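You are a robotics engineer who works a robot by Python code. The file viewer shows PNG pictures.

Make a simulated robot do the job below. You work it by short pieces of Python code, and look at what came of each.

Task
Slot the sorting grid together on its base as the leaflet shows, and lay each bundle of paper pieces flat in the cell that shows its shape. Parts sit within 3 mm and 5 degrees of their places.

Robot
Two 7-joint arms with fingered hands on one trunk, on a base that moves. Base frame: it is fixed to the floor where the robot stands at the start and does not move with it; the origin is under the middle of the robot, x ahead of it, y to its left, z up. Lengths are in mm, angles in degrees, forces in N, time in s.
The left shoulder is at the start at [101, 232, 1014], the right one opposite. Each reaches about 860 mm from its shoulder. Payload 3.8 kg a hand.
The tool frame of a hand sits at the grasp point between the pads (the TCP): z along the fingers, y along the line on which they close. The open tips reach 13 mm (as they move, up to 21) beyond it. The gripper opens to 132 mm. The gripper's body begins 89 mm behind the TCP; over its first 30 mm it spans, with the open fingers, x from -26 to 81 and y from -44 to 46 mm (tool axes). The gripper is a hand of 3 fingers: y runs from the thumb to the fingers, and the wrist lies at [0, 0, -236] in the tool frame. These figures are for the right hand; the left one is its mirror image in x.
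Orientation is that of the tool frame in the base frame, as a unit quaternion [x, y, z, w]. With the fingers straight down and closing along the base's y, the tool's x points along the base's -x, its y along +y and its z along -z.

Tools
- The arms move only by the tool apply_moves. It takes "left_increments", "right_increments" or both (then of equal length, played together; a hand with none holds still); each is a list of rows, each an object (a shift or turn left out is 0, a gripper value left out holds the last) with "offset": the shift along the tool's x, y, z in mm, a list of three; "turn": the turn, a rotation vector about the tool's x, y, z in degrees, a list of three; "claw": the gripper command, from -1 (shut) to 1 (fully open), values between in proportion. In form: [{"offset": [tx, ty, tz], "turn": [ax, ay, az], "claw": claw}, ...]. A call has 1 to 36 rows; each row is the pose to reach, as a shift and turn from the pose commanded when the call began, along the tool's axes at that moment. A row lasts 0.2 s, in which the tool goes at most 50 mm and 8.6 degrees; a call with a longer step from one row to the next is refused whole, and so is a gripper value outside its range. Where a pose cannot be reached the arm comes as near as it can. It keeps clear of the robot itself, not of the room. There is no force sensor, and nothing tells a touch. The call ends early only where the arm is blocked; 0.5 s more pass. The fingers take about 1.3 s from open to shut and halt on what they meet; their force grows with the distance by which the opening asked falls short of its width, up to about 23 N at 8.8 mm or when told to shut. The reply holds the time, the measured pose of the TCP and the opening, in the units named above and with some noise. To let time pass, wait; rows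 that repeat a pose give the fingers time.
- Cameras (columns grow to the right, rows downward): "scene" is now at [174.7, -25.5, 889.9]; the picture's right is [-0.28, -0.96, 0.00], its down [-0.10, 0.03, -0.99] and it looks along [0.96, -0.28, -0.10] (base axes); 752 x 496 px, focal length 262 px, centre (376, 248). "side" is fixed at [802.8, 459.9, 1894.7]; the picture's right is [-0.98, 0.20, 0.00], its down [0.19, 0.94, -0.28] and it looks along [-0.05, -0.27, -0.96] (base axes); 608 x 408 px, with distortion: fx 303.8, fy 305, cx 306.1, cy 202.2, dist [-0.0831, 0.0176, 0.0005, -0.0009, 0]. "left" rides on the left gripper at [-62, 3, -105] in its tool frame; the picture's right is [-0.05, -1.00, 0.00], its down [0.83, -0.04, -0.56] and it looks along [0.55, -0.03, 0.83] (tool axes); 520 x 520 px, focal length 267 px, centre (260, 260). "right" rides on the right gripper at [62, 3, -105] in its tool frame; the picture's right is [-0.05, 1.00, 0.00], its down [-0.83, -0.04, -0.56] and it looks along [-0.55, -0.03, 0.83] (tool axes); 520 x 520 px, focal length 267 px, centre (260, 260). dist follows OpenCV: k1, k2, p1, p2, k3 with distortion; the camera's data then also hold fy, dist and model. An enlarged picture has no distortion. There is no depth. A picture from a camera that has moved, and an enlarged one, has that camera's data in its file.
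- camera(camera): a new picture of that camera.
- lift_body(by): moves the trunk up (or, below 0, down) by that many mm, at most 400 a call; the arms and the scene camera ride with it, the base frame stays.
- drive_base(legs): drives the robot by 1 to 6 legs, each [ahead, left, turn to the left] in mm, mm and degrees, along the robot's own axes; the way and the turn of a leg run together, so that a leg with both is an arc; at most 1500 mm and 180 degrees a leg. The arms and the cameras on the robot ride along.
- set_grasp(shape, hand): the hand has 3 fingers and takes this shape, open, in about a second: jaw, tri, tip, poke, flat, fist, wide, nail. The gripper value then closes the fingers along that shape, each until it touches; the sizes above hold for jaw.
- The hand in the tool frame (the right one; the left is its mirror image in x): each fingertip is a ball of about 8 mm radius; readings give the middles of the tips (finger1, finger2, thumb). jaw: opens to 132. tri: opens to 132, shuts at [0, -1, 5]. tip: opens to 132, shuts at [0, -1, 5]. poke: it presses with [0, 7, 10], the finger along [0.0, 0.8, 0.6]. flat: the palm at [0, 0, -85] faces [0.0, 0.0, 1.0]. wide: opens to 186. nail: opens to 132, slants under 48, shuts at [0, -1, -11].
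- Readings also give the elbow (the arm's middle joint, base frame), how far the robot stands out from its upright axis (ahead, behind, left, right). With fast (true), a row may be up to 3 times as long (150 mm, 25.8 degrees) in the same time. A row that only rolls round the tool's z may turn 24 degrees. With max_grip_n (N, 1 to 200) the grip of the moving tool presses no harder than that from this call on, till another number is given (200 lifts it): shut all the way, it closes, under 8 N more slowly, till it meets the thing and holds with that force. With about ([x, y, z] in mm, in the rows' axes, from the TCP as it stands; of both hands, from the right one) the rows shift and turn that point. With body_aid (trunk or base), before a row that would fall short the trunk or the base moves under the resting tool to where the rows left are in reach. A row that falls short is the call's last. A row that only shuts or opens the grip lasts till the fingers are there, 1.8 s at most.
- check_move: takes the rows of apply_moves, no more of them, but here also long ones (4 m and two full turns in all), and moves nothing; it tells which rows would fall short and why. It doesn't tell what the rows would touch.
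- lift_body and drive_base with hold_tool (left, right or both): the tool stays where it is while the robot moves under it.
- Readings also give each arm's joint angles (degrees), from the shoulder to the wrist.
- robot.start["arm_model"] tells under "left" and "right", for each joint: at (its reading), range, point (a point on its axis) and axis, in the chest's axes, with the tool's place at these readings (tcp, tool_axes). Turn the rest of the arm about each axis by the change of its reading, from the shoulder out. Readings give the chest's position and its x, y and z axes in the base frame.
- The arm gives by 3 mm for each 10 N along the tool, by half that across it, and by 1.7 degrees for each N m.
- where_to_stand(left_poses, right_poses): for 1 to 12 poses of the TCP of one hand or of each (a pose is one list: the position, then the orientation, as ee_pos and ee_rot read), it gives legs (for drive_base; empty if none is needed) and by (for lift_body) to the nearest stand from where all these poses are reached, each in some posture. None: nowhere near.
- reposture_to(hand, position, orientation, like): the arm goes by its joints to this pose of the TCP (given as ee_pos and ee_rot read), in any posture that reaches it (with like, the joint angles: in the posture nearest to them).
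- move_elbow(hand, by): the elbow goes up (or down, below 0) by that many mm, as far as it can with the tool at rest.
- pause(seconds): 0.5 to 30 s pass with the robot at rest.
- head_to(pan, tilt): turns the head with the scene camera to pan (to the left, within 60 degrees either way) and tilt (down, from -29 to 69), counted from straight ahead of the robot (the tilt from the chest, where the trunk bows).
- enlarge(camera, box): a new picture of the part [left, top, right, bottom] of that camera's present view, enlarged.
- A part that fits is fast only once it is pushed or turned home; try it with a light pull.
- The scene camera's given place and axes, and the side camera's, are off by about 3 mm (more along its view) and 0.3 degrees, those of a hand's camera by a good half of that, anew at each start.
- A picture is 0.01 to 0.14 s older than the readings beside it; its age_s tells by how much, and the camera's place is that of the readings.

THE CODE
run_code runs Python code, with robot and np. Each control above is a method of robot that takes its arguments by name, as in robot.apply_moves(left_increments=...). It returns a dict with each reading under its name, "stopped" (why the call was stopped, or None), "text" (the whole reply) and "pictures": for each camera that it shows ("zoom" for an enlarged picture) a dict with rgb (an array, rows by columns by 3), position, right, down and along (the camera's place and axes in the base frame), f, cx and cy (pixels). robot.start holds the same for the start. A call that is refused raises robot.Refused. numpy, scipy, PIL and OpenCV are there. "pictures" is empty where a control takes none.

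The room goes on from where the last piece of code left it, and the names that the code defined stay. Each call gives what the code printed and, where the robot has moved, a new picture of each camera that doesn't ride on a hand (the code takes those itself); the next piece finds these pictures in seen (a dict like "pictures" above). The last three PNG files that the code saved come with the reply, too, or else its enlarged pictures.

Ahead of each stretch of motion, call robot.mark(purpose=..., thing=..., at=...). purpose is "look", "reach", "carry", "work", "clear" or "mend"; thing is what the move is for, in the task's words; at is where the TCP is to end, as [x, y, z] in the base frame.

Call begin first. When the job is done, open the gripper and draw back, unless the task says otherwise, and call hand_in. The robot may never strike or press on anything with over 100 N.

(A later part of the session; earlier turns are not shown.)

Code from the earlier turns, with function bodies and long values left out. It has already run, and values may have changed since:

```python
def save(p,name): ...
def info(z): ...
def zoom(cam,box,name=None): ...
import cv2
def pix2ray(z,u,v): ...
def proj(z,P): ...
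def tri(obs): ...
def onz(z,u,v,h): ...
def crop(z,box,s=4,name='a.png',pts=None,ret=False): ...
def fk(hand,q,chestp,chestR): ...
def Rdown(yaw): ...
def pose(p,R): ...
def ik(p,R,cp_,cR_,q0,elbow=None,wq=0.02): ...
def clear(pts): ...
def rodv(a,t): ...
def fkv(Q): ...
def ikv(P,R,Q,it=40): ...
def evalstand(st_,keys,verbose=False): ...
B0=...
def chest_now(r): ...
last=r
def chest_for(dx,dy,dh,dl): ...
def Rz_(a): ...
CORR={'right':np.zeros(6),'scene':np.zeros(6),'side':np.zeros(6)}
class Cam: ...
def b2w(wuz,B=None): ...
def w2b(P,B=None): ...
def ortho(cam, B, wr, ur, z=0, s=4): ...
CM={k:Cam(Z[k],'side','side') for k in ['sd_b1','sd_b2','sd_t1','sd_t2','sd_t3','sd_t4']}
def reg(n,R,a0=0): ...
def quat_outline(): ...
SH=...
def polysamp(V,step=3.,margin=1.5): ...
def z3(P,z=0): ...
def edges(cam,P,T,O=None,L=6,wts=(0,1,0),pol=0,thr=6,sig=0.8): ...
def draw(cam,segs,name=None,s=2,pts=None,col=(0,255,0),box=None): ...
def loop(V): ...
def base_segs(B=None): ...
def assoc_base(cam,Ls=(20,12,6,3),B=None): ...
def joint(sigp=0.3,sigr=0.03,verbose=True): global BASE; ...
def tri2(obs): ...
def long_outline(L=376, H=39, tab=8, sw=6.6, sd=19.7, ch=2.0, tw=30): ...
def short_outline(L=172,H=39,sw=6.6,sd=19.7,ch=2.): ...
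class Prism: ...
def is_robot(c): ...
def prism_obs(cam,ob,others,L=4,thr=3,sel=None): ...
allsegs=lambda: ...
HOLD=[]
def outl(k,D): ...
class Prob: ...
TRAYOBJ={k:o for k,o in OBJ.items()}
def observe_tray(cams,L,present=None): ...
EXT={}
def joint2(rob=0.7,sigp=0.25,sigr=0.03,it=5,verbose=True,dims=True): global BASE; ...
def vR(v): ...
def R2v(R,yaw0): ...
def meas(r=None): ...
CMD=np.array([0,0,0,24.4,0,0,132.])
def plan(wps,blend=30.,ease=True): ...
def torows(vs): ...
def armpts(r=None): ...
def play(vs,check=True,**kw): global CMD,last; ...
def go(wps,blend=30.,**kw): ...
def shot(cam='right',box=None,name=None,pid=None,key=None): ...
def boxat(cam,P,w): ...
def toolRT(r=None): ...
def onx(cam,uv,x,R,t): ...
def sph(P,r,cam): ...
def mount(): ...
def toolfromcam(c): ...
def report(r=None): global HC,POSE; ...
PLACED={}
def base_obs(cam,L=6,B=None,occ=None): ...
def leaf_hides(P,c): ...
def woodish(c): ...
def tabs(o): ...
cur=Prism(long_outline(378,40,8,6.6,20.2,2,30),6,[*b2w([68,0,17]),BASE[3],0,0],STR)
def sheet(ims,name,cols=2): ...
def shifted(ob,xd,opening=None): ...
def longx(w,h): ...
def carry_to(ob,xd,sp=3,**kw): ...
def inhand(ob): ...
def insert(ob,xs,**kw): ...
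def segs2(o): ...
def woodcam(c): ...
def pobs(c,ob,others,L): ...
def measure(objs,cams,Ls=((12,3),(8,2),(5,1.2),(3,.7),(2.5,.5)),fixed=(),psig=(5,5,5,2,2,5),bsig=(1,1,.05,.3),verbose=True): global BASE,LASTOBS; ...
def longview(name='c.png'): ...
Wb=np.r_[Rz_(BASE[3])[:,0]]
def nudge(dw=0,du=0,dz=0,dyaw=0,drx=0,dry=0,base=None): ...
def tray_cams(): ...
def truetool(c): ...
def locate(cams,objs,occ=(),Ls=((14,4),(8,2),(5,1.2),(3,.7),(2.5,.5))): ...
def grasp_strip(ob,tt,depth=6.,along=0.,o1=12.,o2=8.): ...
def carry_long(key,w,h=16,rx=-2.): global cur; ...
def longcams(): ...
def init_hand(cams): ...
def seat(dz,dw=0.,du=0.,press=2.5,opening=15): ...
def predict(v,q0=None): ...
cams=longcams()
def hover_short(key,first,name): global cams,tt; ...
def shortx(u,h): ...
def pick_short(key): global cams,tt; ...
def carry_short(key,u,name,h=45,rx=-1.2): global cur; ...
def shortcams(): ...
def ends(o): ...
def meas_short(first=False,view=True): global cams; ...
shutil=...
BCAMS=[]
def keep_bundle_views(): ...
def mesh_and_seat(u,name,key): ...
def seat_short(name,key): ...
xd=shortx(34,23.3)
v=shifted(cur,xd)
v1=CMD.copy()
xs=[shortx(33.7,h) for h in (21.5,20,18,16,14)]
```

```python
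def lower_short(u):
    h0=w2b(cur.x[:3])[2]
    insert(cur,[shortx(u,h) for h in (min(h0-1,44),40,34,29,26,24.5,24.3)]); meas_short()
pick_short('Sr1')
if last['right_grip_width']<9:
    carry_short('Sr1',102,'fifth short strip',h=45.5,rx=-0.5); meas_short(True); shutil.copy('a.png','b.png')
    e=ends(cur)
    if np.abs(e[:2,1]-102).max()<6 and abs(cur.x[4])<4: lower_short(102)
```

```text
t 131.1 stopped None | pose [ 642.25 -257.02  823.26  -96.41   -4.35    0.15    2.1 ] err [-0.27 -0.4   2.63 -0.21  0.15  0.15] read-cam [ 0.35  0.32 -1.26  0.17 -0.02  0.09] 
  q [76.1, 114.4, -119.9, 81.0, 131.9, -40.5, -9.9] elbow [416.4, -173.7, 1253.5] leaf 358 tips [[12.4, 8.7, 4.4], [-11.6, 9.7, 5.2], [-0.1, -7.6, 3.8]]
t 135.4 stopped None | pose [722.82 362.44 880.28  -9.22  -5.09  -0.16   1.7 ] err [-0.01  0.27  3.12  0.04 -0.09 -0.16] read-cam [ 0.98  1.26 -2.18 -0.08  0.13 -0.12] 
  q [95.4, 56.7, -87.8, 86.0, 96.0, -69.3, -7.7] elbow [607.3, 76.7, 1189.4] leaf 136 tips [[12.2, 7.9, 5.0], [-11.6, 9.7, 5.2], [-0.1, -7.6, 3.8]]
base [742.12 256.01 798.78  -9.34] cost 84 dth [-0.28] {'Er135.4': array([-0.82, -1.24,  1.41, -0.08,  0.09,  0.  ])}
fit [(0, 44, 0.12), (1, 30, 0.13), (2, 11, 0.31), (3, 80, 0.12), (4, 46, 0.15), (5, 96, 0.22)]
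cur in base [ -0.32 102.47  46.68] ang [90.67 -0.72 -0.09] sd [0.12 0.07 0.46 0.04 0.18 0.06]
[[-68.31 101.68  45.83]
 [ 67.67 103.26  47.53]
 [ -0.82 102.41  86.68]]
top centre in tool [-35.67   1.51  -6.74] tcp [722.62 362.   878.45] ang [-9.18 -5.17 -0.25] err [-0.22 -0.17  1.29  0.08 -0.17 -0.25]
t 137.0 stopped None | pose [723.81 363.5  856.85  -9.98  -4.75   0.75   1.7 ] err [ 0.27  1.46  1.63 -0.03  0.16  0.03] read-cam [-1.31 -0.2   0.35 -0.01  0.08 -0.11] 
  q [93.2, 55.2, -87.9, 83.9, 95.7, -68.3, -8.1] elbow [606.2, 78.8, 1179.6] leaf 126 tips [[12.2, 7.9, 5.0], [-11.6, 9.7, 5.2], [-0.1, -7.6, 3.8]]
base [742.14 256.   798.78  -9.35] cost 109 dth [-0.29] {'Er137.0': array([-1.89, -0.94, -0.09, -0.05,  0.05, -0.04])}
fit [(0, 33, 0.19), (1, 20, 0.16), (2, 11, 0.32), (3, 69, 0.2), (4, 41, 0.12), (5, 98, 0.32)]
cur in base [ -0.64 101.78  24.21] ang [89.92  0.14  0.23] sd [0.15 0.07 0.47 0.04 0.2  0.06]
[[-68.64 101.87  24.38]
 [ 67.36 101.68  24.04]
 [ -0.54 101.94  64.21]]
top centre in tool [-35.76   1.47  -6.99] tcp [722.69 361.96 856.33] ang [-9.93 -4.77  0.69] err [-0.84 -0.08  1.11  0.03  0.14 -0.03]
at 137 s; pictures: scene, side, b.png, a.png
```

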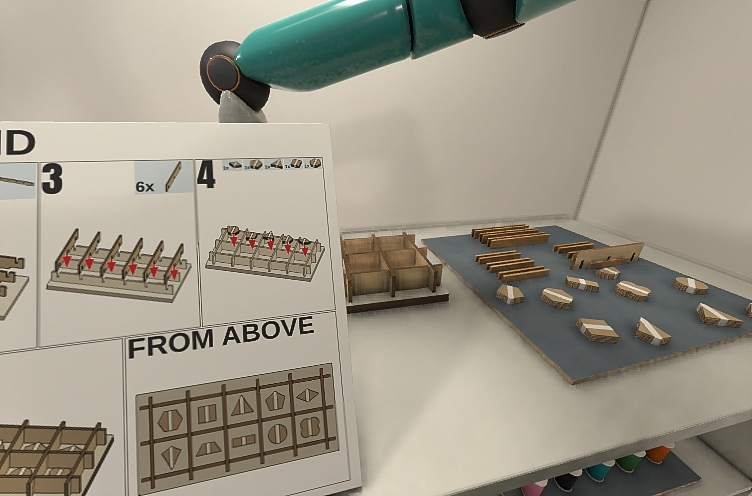

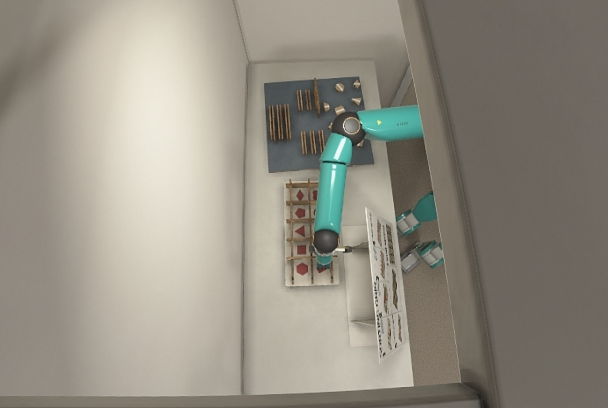

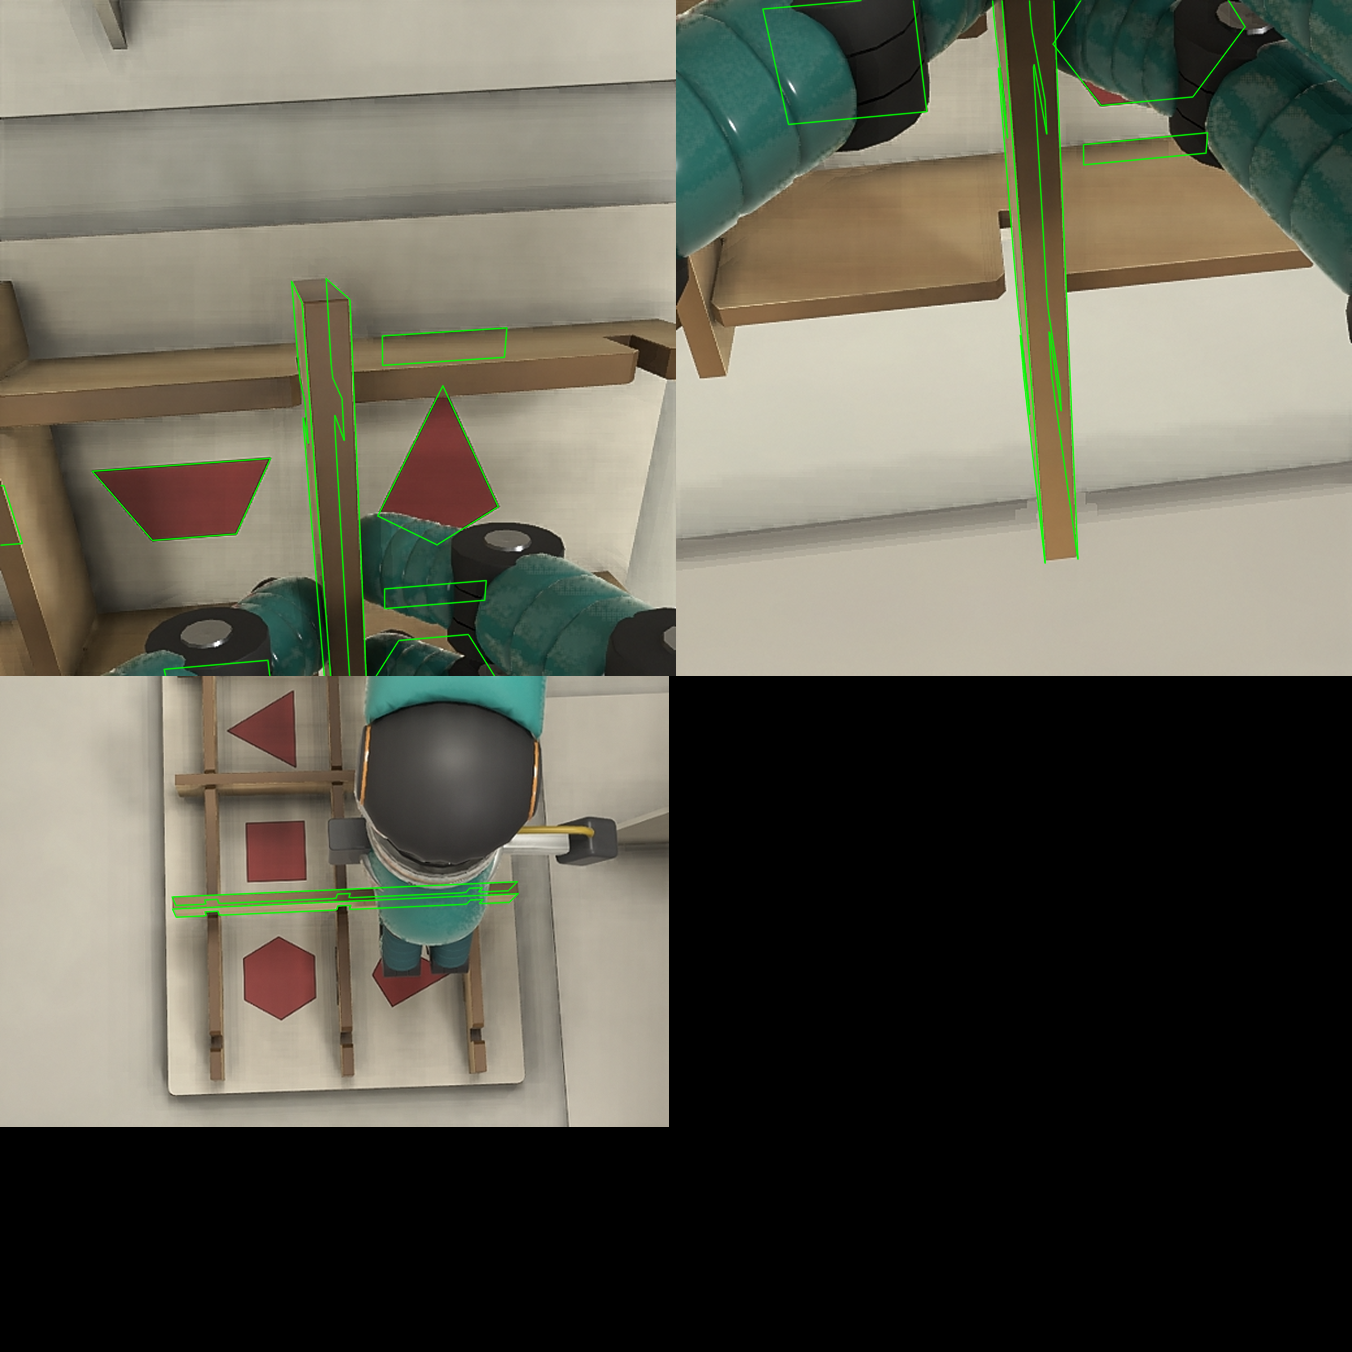

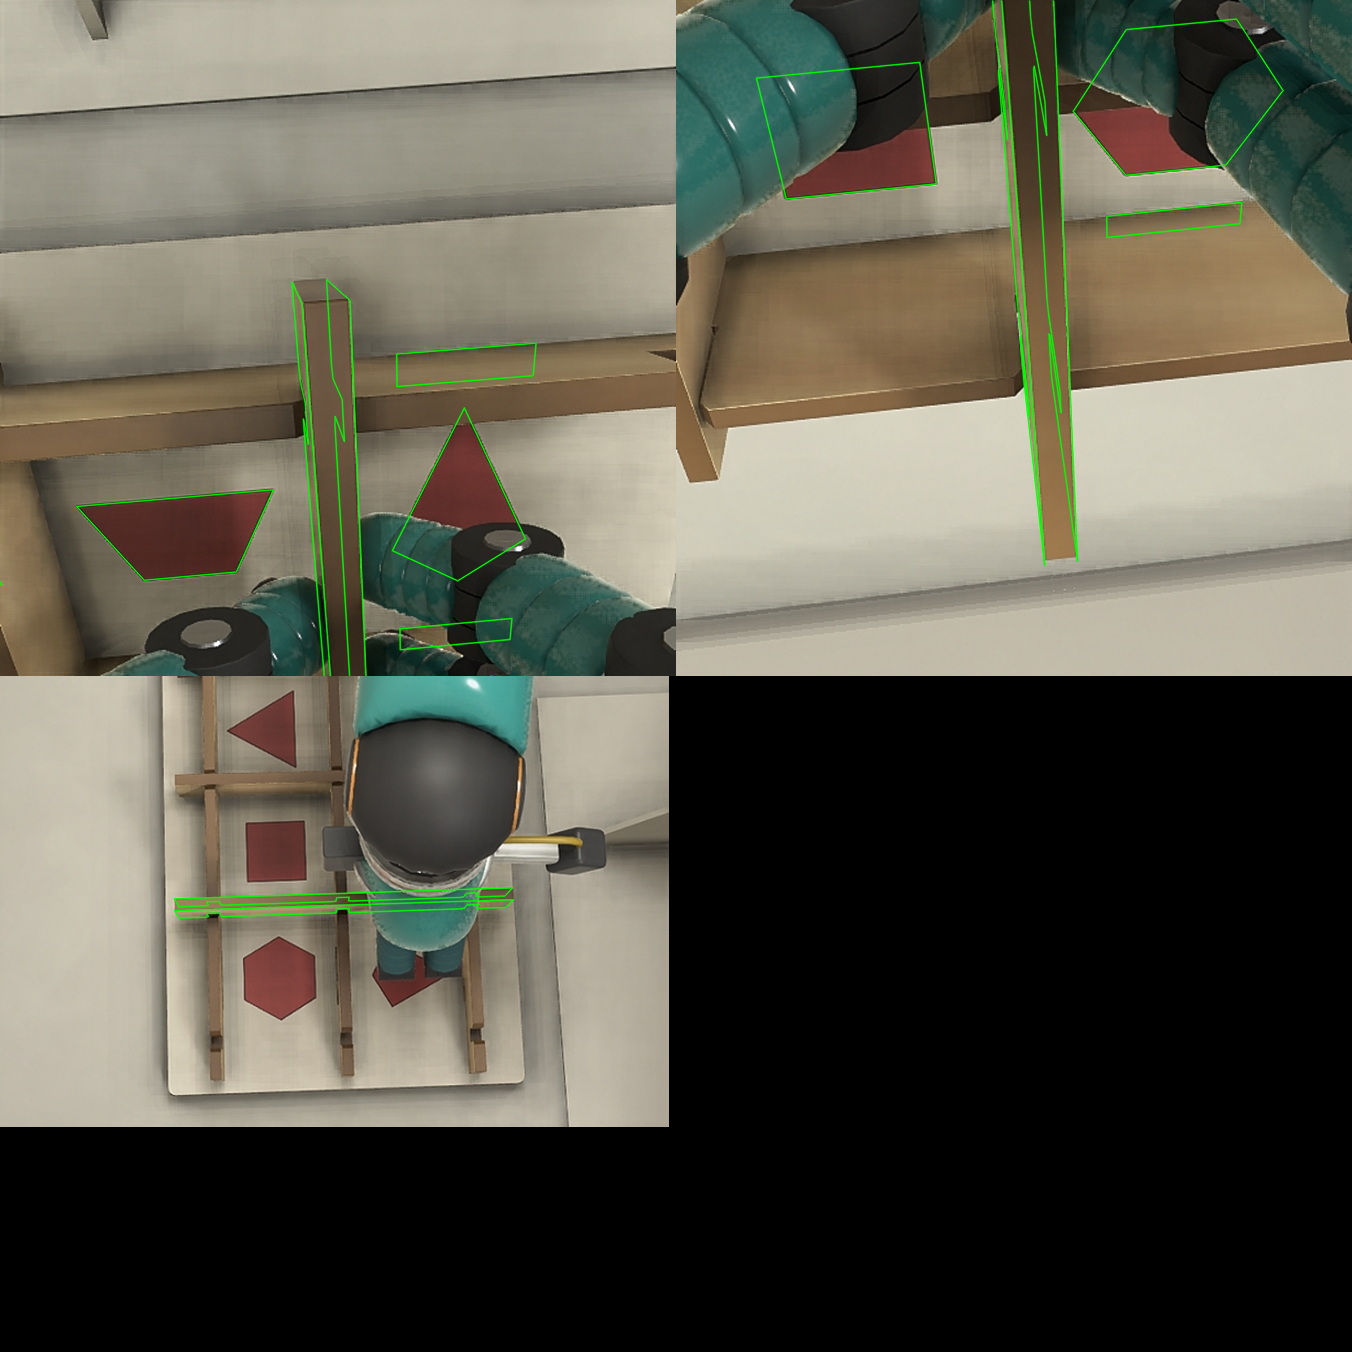

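```python
def home_short(u,name,key):
    robot.mark(purpose='work',thing=name+', pressed home',at=[float(CMD[0]),float(CMD[1]),832])
    insert(cur,[shortx(u,h) for h in (22.5,20.5,18.5,15.5,11.5,7,3,0,-2,-2)])
    if meas()[2]-CMD[2]>8: print('STUCK'); cur.x=shortx(u,18); meas_short(); return False
    v=nudge(0,0,1.5); f=v.copy(); f[6]=15; play([v,f]); cur.x=shortx(u,0); meas_short(); PLACED[key]=cur
    return np.abs(ends(cur)[:2,2]).max()<1.3
if home_short(101.9,'fifth short strip','S102'):
    shutil.copy('a.png','b.png')
    hover_short('Sr0',nudge(0,0,48),'sixth short strip'); keep_bundle_views()
```

```text
t 139.3 stopped None | pose [724.61 362.27 832.89  -9.93  -5.27   0.68   1.7 ] err [ 0.52  0.37  3.96 -0.06 -0.13  0.1 ] read-cam [-0.51 -0.57 -0.99 -0.06  0.02 -0.11] 
  q [91.3, 53.9, -89.6, 82.3, 94.9, -65.0, -8.8] elbow [606.6, 81.7, 1168.0] leaf 115 tips [[12.2, 7.9, 5.0], [-11.6, 9.7, 5.2], [-0.1, -7.6, 3.8]]
t 140.7 stopped None | pose [724.31 362.95 834.19  -9.91  -5.19   0.66  14.6 ] err [ 0.23  1.05  3.77 -0.04 -0.05  0.09] read-cam [-1.01 -0.35 -0.99 -0.19  0.06 -0.1 ] 
  q [91.4, 53.8, -89.5, 82.2, 94.9, -65.1, -8.8] elbow [608.0, 83.9, 1166.2] leaf 115 tips [[11.9, 15.3, 4.5], [-12.4, 14.1, 5.0], [0.2, -15.9, 3.0]]
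base [742.14 255.99 798.79  -9.35] cost 139 dth [-0.14] {'Er140.7': array([-1.45, -0.51,  1.03, -0.01,  0.1 ,  0.05])}
fit [(0, 44, 0.37), (1, 24, 0.32), (2, 11, 0.38), (3, 60, 0.63), (4, 28, 0.87), (5, 92, 0.25)]
cur in base [  0.77 101.61   0.04] ang [90.12  0.11 -0.13] sd [0.13 0.07 0.48 0.04 0.23 0.07]
[[-67.23 101.47   0.17]
 [ 68.77 101.76  -0.09]
 [  0.85 101.52  40.04]]
top centre in tool [-35.66   0.91  -6.21] tcp [724.21 361.83 832.96] ang [-9.9  -5.31  0.65] err [ 0.13 -0.07  2.54 -0.03 -0.17  0.07]
t 144.9 stopped None | pose [ 606.08 -256.34  844.87  -96.07   -4.3    -0.13   12.3 ] err [-1.07 -2.05  0.93  0.19  0.2  -0.13] read-cam [ 0.92  2.44  0.53  0.07 -0.17 -0.04] 
  q [77.8, 123.2, -118.0, 90.1, 123.0, -42.0, -5.1] elbow [374.0, -181.5, 1272.8] leaf 358 tips [[12.8, 13.2, 5.5], [-11.8, 14.3, 4.2], [-0.8, -15.3, 3.9]]
located 93 pts; tcp [ 607.28 -254.83  820.12  -96.18   -5.14   -0.03] err [  0.14  -0.54 -23.81   0.09  -0.64  -0.03] vs reading [  0.28  -0.93 -25.28] sd [0.21 0.55 0.68]
at 145 s; pictures: scene, side, b.png, a.png
```

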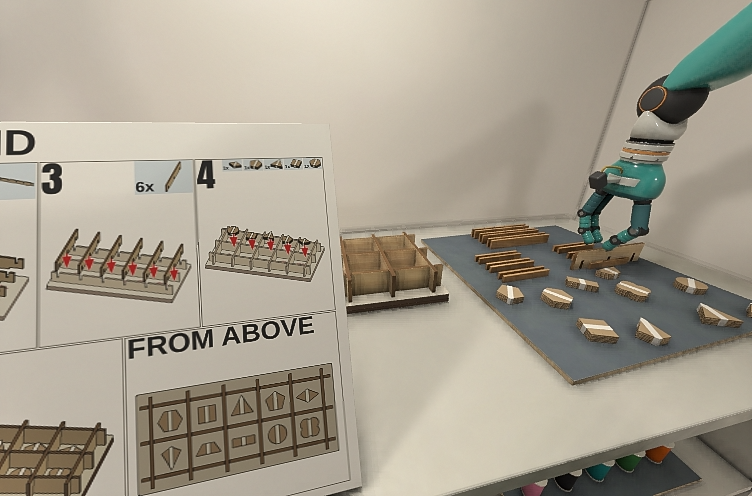

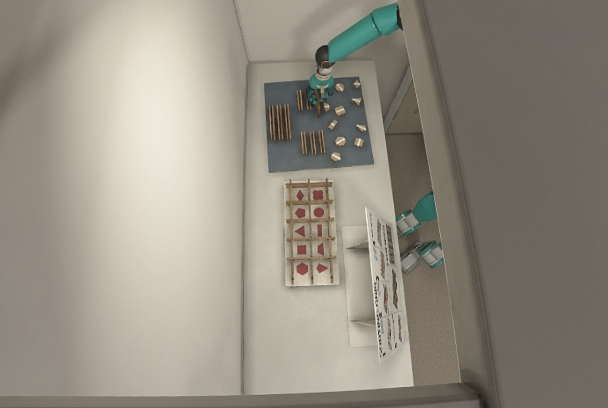

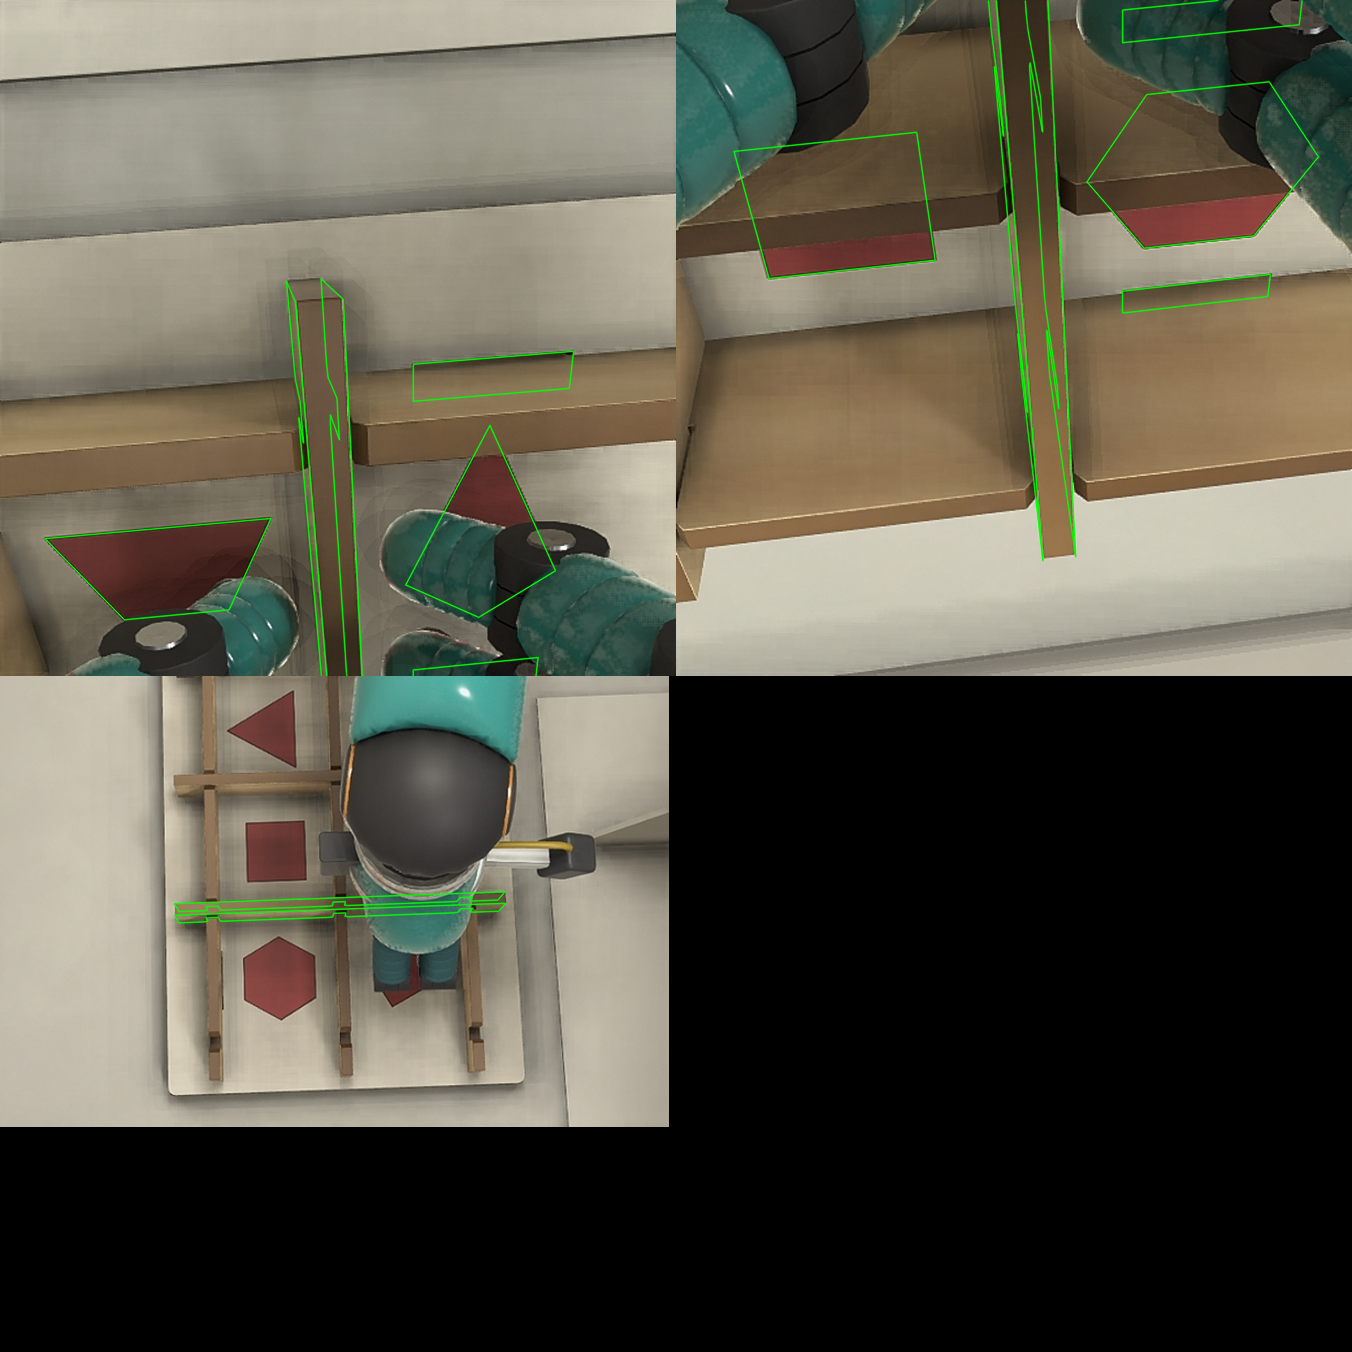

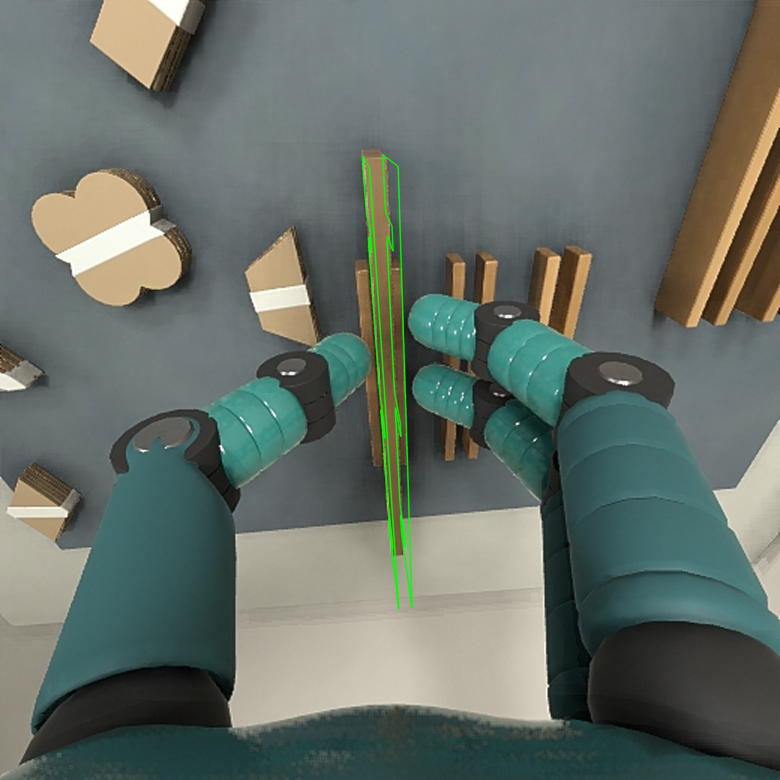

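```python
ZT=788.75; BTH=12.
def orthoW(cam,c,z,half=32,s=4):
    xs=np.arange(-half,half,1/s)+.5/s; X,Y=np.meshgrid(xs,xs,indexing='ij')
    P=np.stack([c[0]+X,c[1]+Y,np.full_like(X,z)],-1); uv=cam.proj(P).astype(np.float32)
    return cv2.remap(cam.rgb,uv[...,0],uv[...,1],cv2.INTER_CUBIC)
def rot2(a): a=np.radians(a); return np.array([[np.cos(a),-np.sin(a)],[np.sin(a),np.cos(a)]])
def raster(V,half=32,s=4):
    m=np.zeros((2*half*s,)*2,np.uint8); cv2.fillPoly(m,[np.round(((V[:,::-1]+half)*s-.5)*16).astype(np.int32)],1,cv2.LINE_8,4); return m
from scipy.signal import fftconvolve
BUN={}; ims=[]
for k,p in B0.items():
    cam=CM['sd_t3'] if k in('circle','diamond','triangle','trapezoid','quatre') else CM['sd_t4']
    px={'circle':(237,121),'diamond':(338,100),'triangle':(340,201),'trapezoid':(158,236),'quatre':(238,260),'rect':(196,91),'kite':(368,108),'hexagon':(242,190),'square':(351,195),'pentagon':(212,282)}[k]
    c=cam.onz(np.array(px,float),ZT+BTH); o=orthoW(cam,c,ZT+BTH).astype(float)
    top=np.clip((o[...,0]-125)/20,-1,1); wh=np.clip((o[...,2]-150)/20,0,1)
    best=None
    for a in range(0,360,2):
        m=raster(SH[k]@rot2(a).T).astype(float); b=raster(np.array([[-30,-3.2],[30,-3.2],[30,3.2],[-30,3.2]])@rot2(a).T)*m
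        sc=fftconvolve(top,m[::-1,::-1],'same')+2*fftconvolve(wh,b[::-1,::-1],'same'); i=np.unravel_index(sc.argmax(),sc.shape)
        if best is None or sc[i]>best[0]: best=(sc[i],a,(np.array(i)-127.5)/4)
    BUN[k]=Prism(SH[k],BTH,[c[0]+best[2][0],c[1]+best[2][1],ZT+BTH/2,best[1],0,0],step=3.); print(k,BUN[k].x)
bsegs=lambda: sum([o.segs() for o in BUN.values()],[])
draw(CM['sd_t3'],bsegs(),'a.png',s=2); draw(CM['sB_t3'],bsegs(),'b.png',s=2);
```

```text
circle [ 494.17 -328.43  794.75  116.      0.      0.  ]
diamond [ 416.96 -331.5   794.75  166.      0.      0.  ]
triangle [ 436.66 -248.38  794.75  326.      0.      0.  ]
trapezoid [ 570.35 -243.94  794.75  178.      0.      0.  ]
quatre [ 519.91 -215.11  794.75   12.      0.      0.  ]
rect [ 563.96 -156.58  794.75  132.      0.      0.  ]
kite [ 450.39 -119.69  794.75  140.      0.      0.  ]
hexagon [550.31 -76.81 794.75  20.     0.     0.  ]
square [478.68 -57.89 794.75  60.     0.     0.  ]
pentagon [584.78 -14.18 794.75 136.     0.     0.  ]
at 145 s; pictures: a.png, b.png
```

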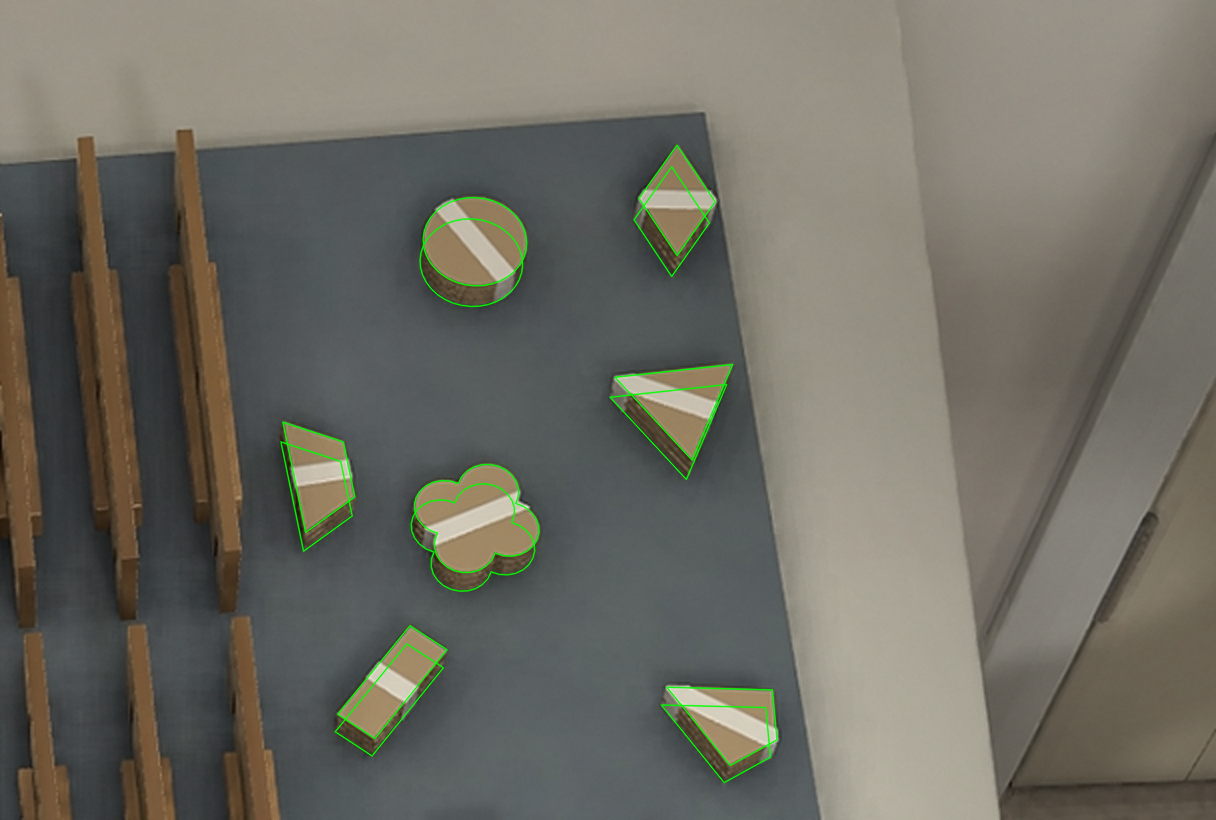

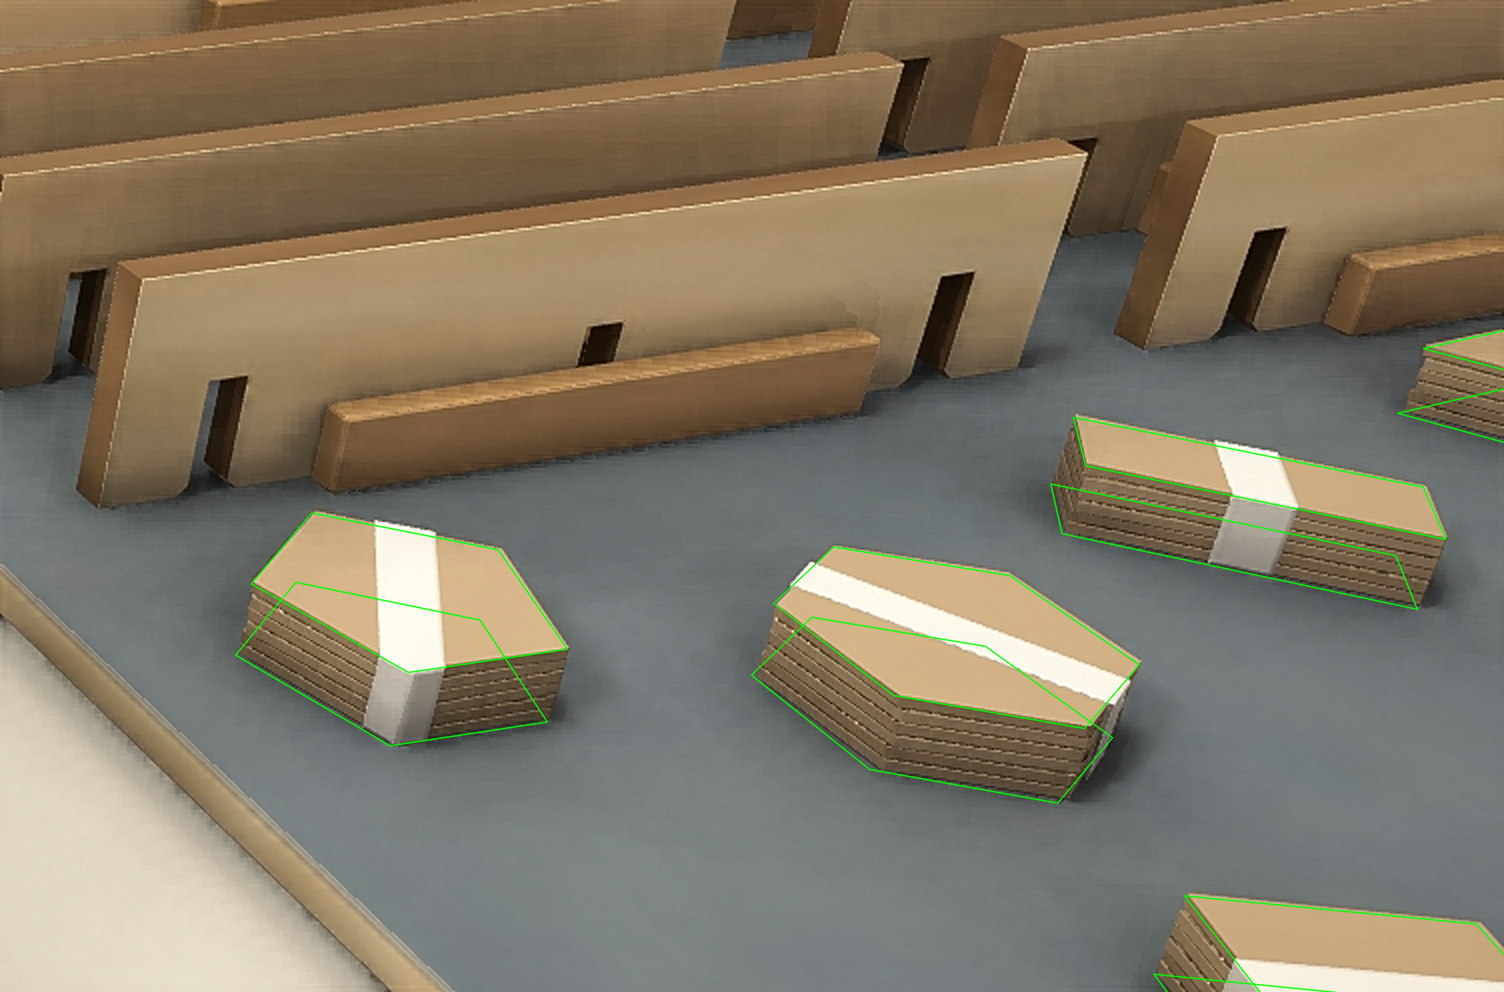

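```python
def top_obs(c,ob,occ,L):
    P,T=ob.pts(); Pl=ob.local()[0]; k=(ob.S>0)&(np.abs(Pl[:,1])>4.5); P,T,Pl=P[k],T[k],Pl[k]; R,_=ob.RT(); O=np.cross(T,R[:,2])
    m,n,ok,d=edges(c,P,T,O,L=L,wts=(1,0,0),pol=-1,thr=4); cp_=c.pose()[0]
    for o in occ:
        if o is not ob: ok&=~o.hides(P,cp_)
    ins=c.sample(m-n*3); out=c.sample(m+n*3)
    ok&=woodish(ins)&~is_robot(out)&~leaf_hides(P,cp_)
    return dict(idx=np.where(ok)[0],m=m[ok],n=n[ok],Pl=Pl[ok])
def fit_bundles(cams,names,occ,Ls=((5,1.5),(3,.7),(2.5,.5)),verbose=True):
    for k in names:
        ob=BUN[k]; x0=ob.x.copy()
        for L,rob in Ls:
            pb=Prob(); pb.add('x',ob.x,np.r_[x0[:2],ZT+BTH/2,x0[3],0,0],[3,3,.2,3,.01,.01]); n=0
            for c in cams:
                o=top_obs(c,ob,occ,L)
                if len(o['idx'])<4: continue
                n+=1
                def f(x,c=c,o=o):
                    R,t=ob.RT(x); return np.sum((c.proj(o['Pl']@R.T+t)-o['m'])*o['n'],1)
                pb.term(f,['x'],rob,min(1,(20/len(o['idx']))**.5)/0.7)
            ob.x=pb.solve(3)['x']
        if verbose: print(k,ob.x[:4],'sd',pb.sd['x'][:4],'views',n)
sc=[shot('scene',b) for b in ([490,265,616,348],[570,255,696,338],[626,270,752,353])]
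fit_bundles([CM['sd_t3'],CM['sd_t4'],CM['sB_t3'],CM['r0']]+sc+BCAMS[:-3],list(BUN),list(TRAYOBJ.values()))
def locate2(cams,bun,strips=(),occ=(),Ls=((14,4),(8,2),(5,1.2),(3,.7),(2.5,.5))):
    c0=cams[0]; m=meas(); R,p=toolfromcam(c0); E=np.r_[c0.R0.T@(m[:3]-p)*0.75,0,0,0]; E0=E.copy()
    for L,rob in Ls:
        for c in cams: c.extra=E
        pb=Prob(); pb.add('E',E,E0,np.r_[[1.3]*3,[.15]*3]); n=0
        for c in cams:
            for ob in list(bun)+(list(strips) if L<=3 else []):
                oth=[j for j in list(strips)+list(occ) if j is not ob]
                o=top_obs(c,ob,oth,L) if ob in bun else pobs(c,ob,oth,L)
                if len(o['idx'])<4: continue
                R,t=ob.RT(); P=o['Pl']@R.T+t; n+=len(P)
                pb.term(lambda E,c=c,o=o,P=P:np.sum((c.proj(P,CORR[c.kind]+E)-o['m'])*o['n'],1),['E'],rob,min(1,(30/len(P))**.5)/0.6)
        E=pb.solve(3)['E']
    for c in cams: c.extra=E
    EXT[c0.pid]=E; HC.extra=E; tt=truetool(c0); print('located',n,'pts; tcp',tt,'err',tt-CMD[:6],'vs reading',(tt-m[:6])[:3],'sd',pb.sd['E'][:3]); return tt
tt=locate2(cams+BCAMS[-3:],list(BUN.values()),[TRAYOBJ['Sr0']],HOLD)
draw(HC,segs2(TRAYOBJ['Sr0'])+bsegs(),'a.png',s=2);
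```

```text
circle [ 493.83 -328.61  795.08  116.  ] sd [0.04 0.07 0.04 3.  ] views 8
diamond [ 416.63 -331.75  794.77  165.75] sd [0.07 0.2  0.16 0.28] views 3
triangle [ 436.48 -248.55  795.02  325.74] sd [0.06 0.16 0.09 0.23] views 3
trapezoid [ 570.29 -244.19  795.    177.11] sd [0.03 0.05 0.03 0.11] views 13
quatre [ 519.7  -215.27  795.     11.38] sd [0.04 0.04 0.04 0.17] views 9
rect [ 564.06 -156.65  794.97  131.45] sd [0.05 0.06 0.05 0.16] views 10
kite [ 450.5  -119.81  794.99  138.28] sd [0.04 0.1  0.06 0.19] views 6
hexagon [550.18 -76.83 795.    21.14] sd [0.04 0.04 0.04 0.21] views 9
square [478.83 -58.27 794.79  59.63] sd [0.04 0.07 0.05 0.19] views 6
pentagon [584.71 -14.26 794.97 135.37] sd [0.03 0.03 0.04 0.19] views 6
located 355 pts; tcp [ 607.81 -254.87  845.59  -95.97   -4.25   -0.23] err [ 0.67 -0.58  1.66  0.29  0.25 -0.23] vs reading [ 0.81 -0.97  0.19] sd [0.11 0.12 0.11]
at 145 s; pictures: a.png
```

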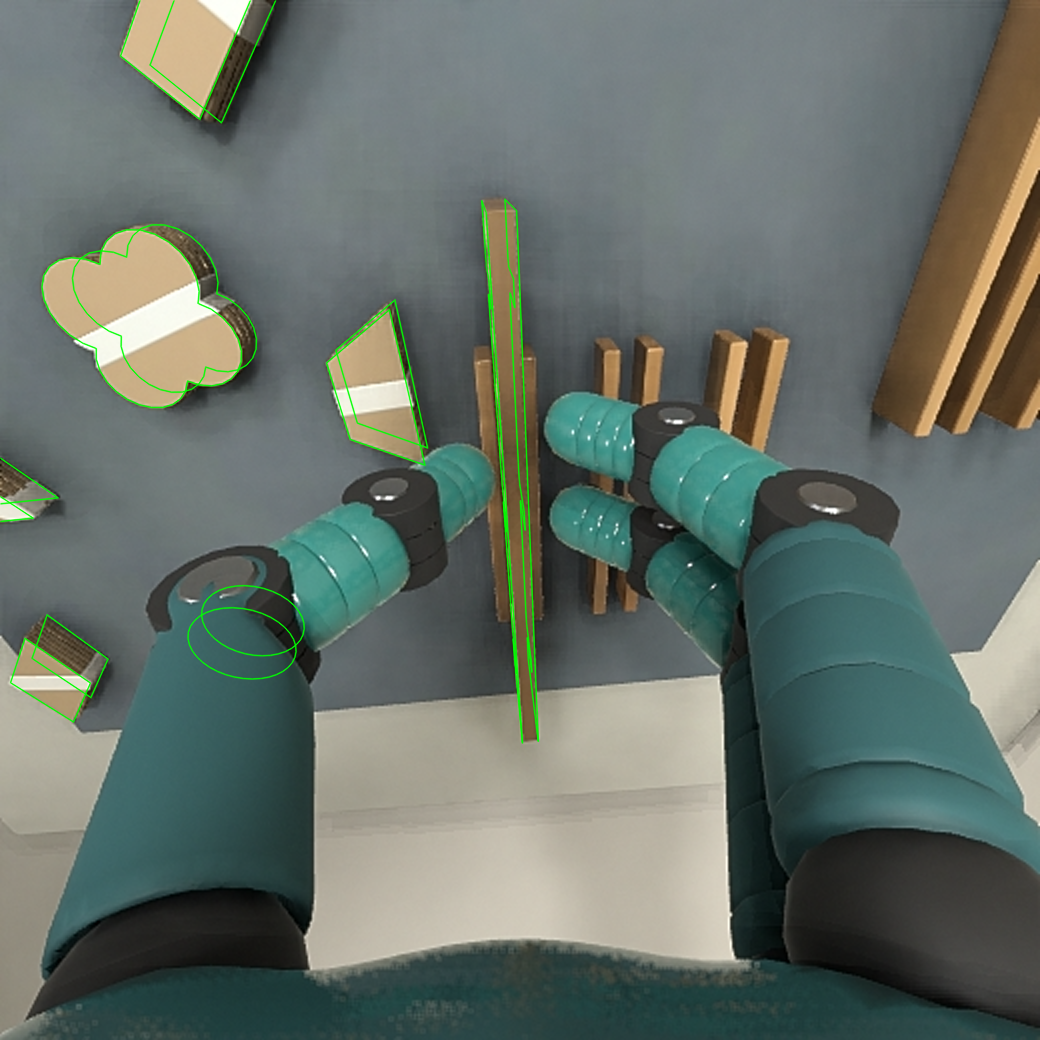

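```python
pick_short('Sr0')
if last['right_grip_width']<9:
    carry_short('Sr0',170,'sixth short strip',h=45.5,rx=-0.5); meas_short(True); shutil.copy('a.png','b.png')
    e=ends(cur)
    if np.abs(e[:2,1]-170).max()<6 and abs(cur.x[4])<4: lower_short(170)
```

```text
t 147.0 stopped None | pose [ 607.03 -255.43  823.4   -96.57   -4.26   -0.25    2.8 ] err [ 0.36 -0.92  2.12 -0.01  0.24 -0.25] read-cam [ 0.07  0.53 -0.9  -0.01 -0.05  0.09] 
  q [77.3, 120.1, -121.6, 88.8, 126.1, -37.9, -6.3] elbow [389.0, -181.4, 1267.5] leaf 358 tips [[12.0, 8.5, 5.4], [-11.9, 8.3, 4.8], [-0.1, -9.8, 4.1]]
t 151.5 stopped None | pose [736.93 429.68 880.17  -9.75  -5.07   0.03   1.6 ] err [ 1.32  0.84  2.55 -0.12 -0.07  0.03] read-cam [-0.93  1.22 -1.37  0.11  0.02  0.05] 
  q [96.2, 43.8, -85.5, 70.1, 96.8, -72.5, -10.2] elbow [607.6, 147.1, 1176.2] leaf 129 tips [[11.6, 8.0, 5.3], [-12.5, 8.8, 3.3], [0.4, -7.6, 4.7]]
base [742.27 255.95 798.79  -9.36] cost 118 dth [-0.25] {'Er151.5': array([-0.37, -1.69,  1.28,  0.17,  0.13, -0.05])}
fit [(0, 40, 0.16), (1, 28, 0.16), (2, 8, 0.2), (3, 77, 0.48), (4, 22, 0.22), (5, 79, 0.36)]
cur in base [ -0.06 171.86  47.47] ang [91.36 -0.97  0.44] sd [0.23 0.07 0.8  0.05 0.31 0.08]
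[[-68.03 170.25  46.32]
 [ 67.92 173.47  48.62]
 [ -0.74 172.15  87.46]]
top centre in tool [-33.77   2.37  -8.2 ] tcp [735.96 429.99 877.99] ang [-9.64 -5.16  0.18] err [ 0.35  1.14  0.37 -0.   -0.16  0.18]
t 153.2 stopped None | pose [735.94 428.02 857.92 -10.69  -5.16   1.11   1.6 ] err [-0.    0.53  2.9   0.34  0.26  0.12] read-cam [ 0.16  0.18 -1.52  0.01 -0.15 -0.04] 
  q [93.9, 43.1, -85.4, 68.7, 96.4, -70.9, -10.5] elbow [609.5, 147.6, 1158.7] leaf 117 tips [[11.6, 8.0, 5.3], [-12.5, 8.8, 3.3], [0.4, -7.6, 4.7]]
base [742.18 256.01 798.79  -9.4 ] cost 111 dth [-0.24] {'Er153.2': array([-1.02,  0.19,  1.01,  0.19,  0.11,  0.18])}
fit [(0, 39, 0.24), (1, 24, 0.2), (2, 7, 0.24), (3, 62, 0.17), (4, 37, 0.29), (5, 82, 0.26)]
cur in base [ -0.42 169.12  23.85] ang [90.83  1.27  0.02] sd [0.2  0.07 0.76 0.05 0.28 0.07]
[[-68.39 168.14  25.35]
 [ 67.56 170.11  22.34]
 [  0.47 169.15  63.84]]
top centre in tool [-34.24   2.56  -6.28] tcp [736.12 427.27 856.91] ang [-10.78  -5.35   1.29] err [ 0.18 -0.22  1.89  0.25  0.06  0.31]
at 153 s; pictures: scene, side, b.png, a.png
```

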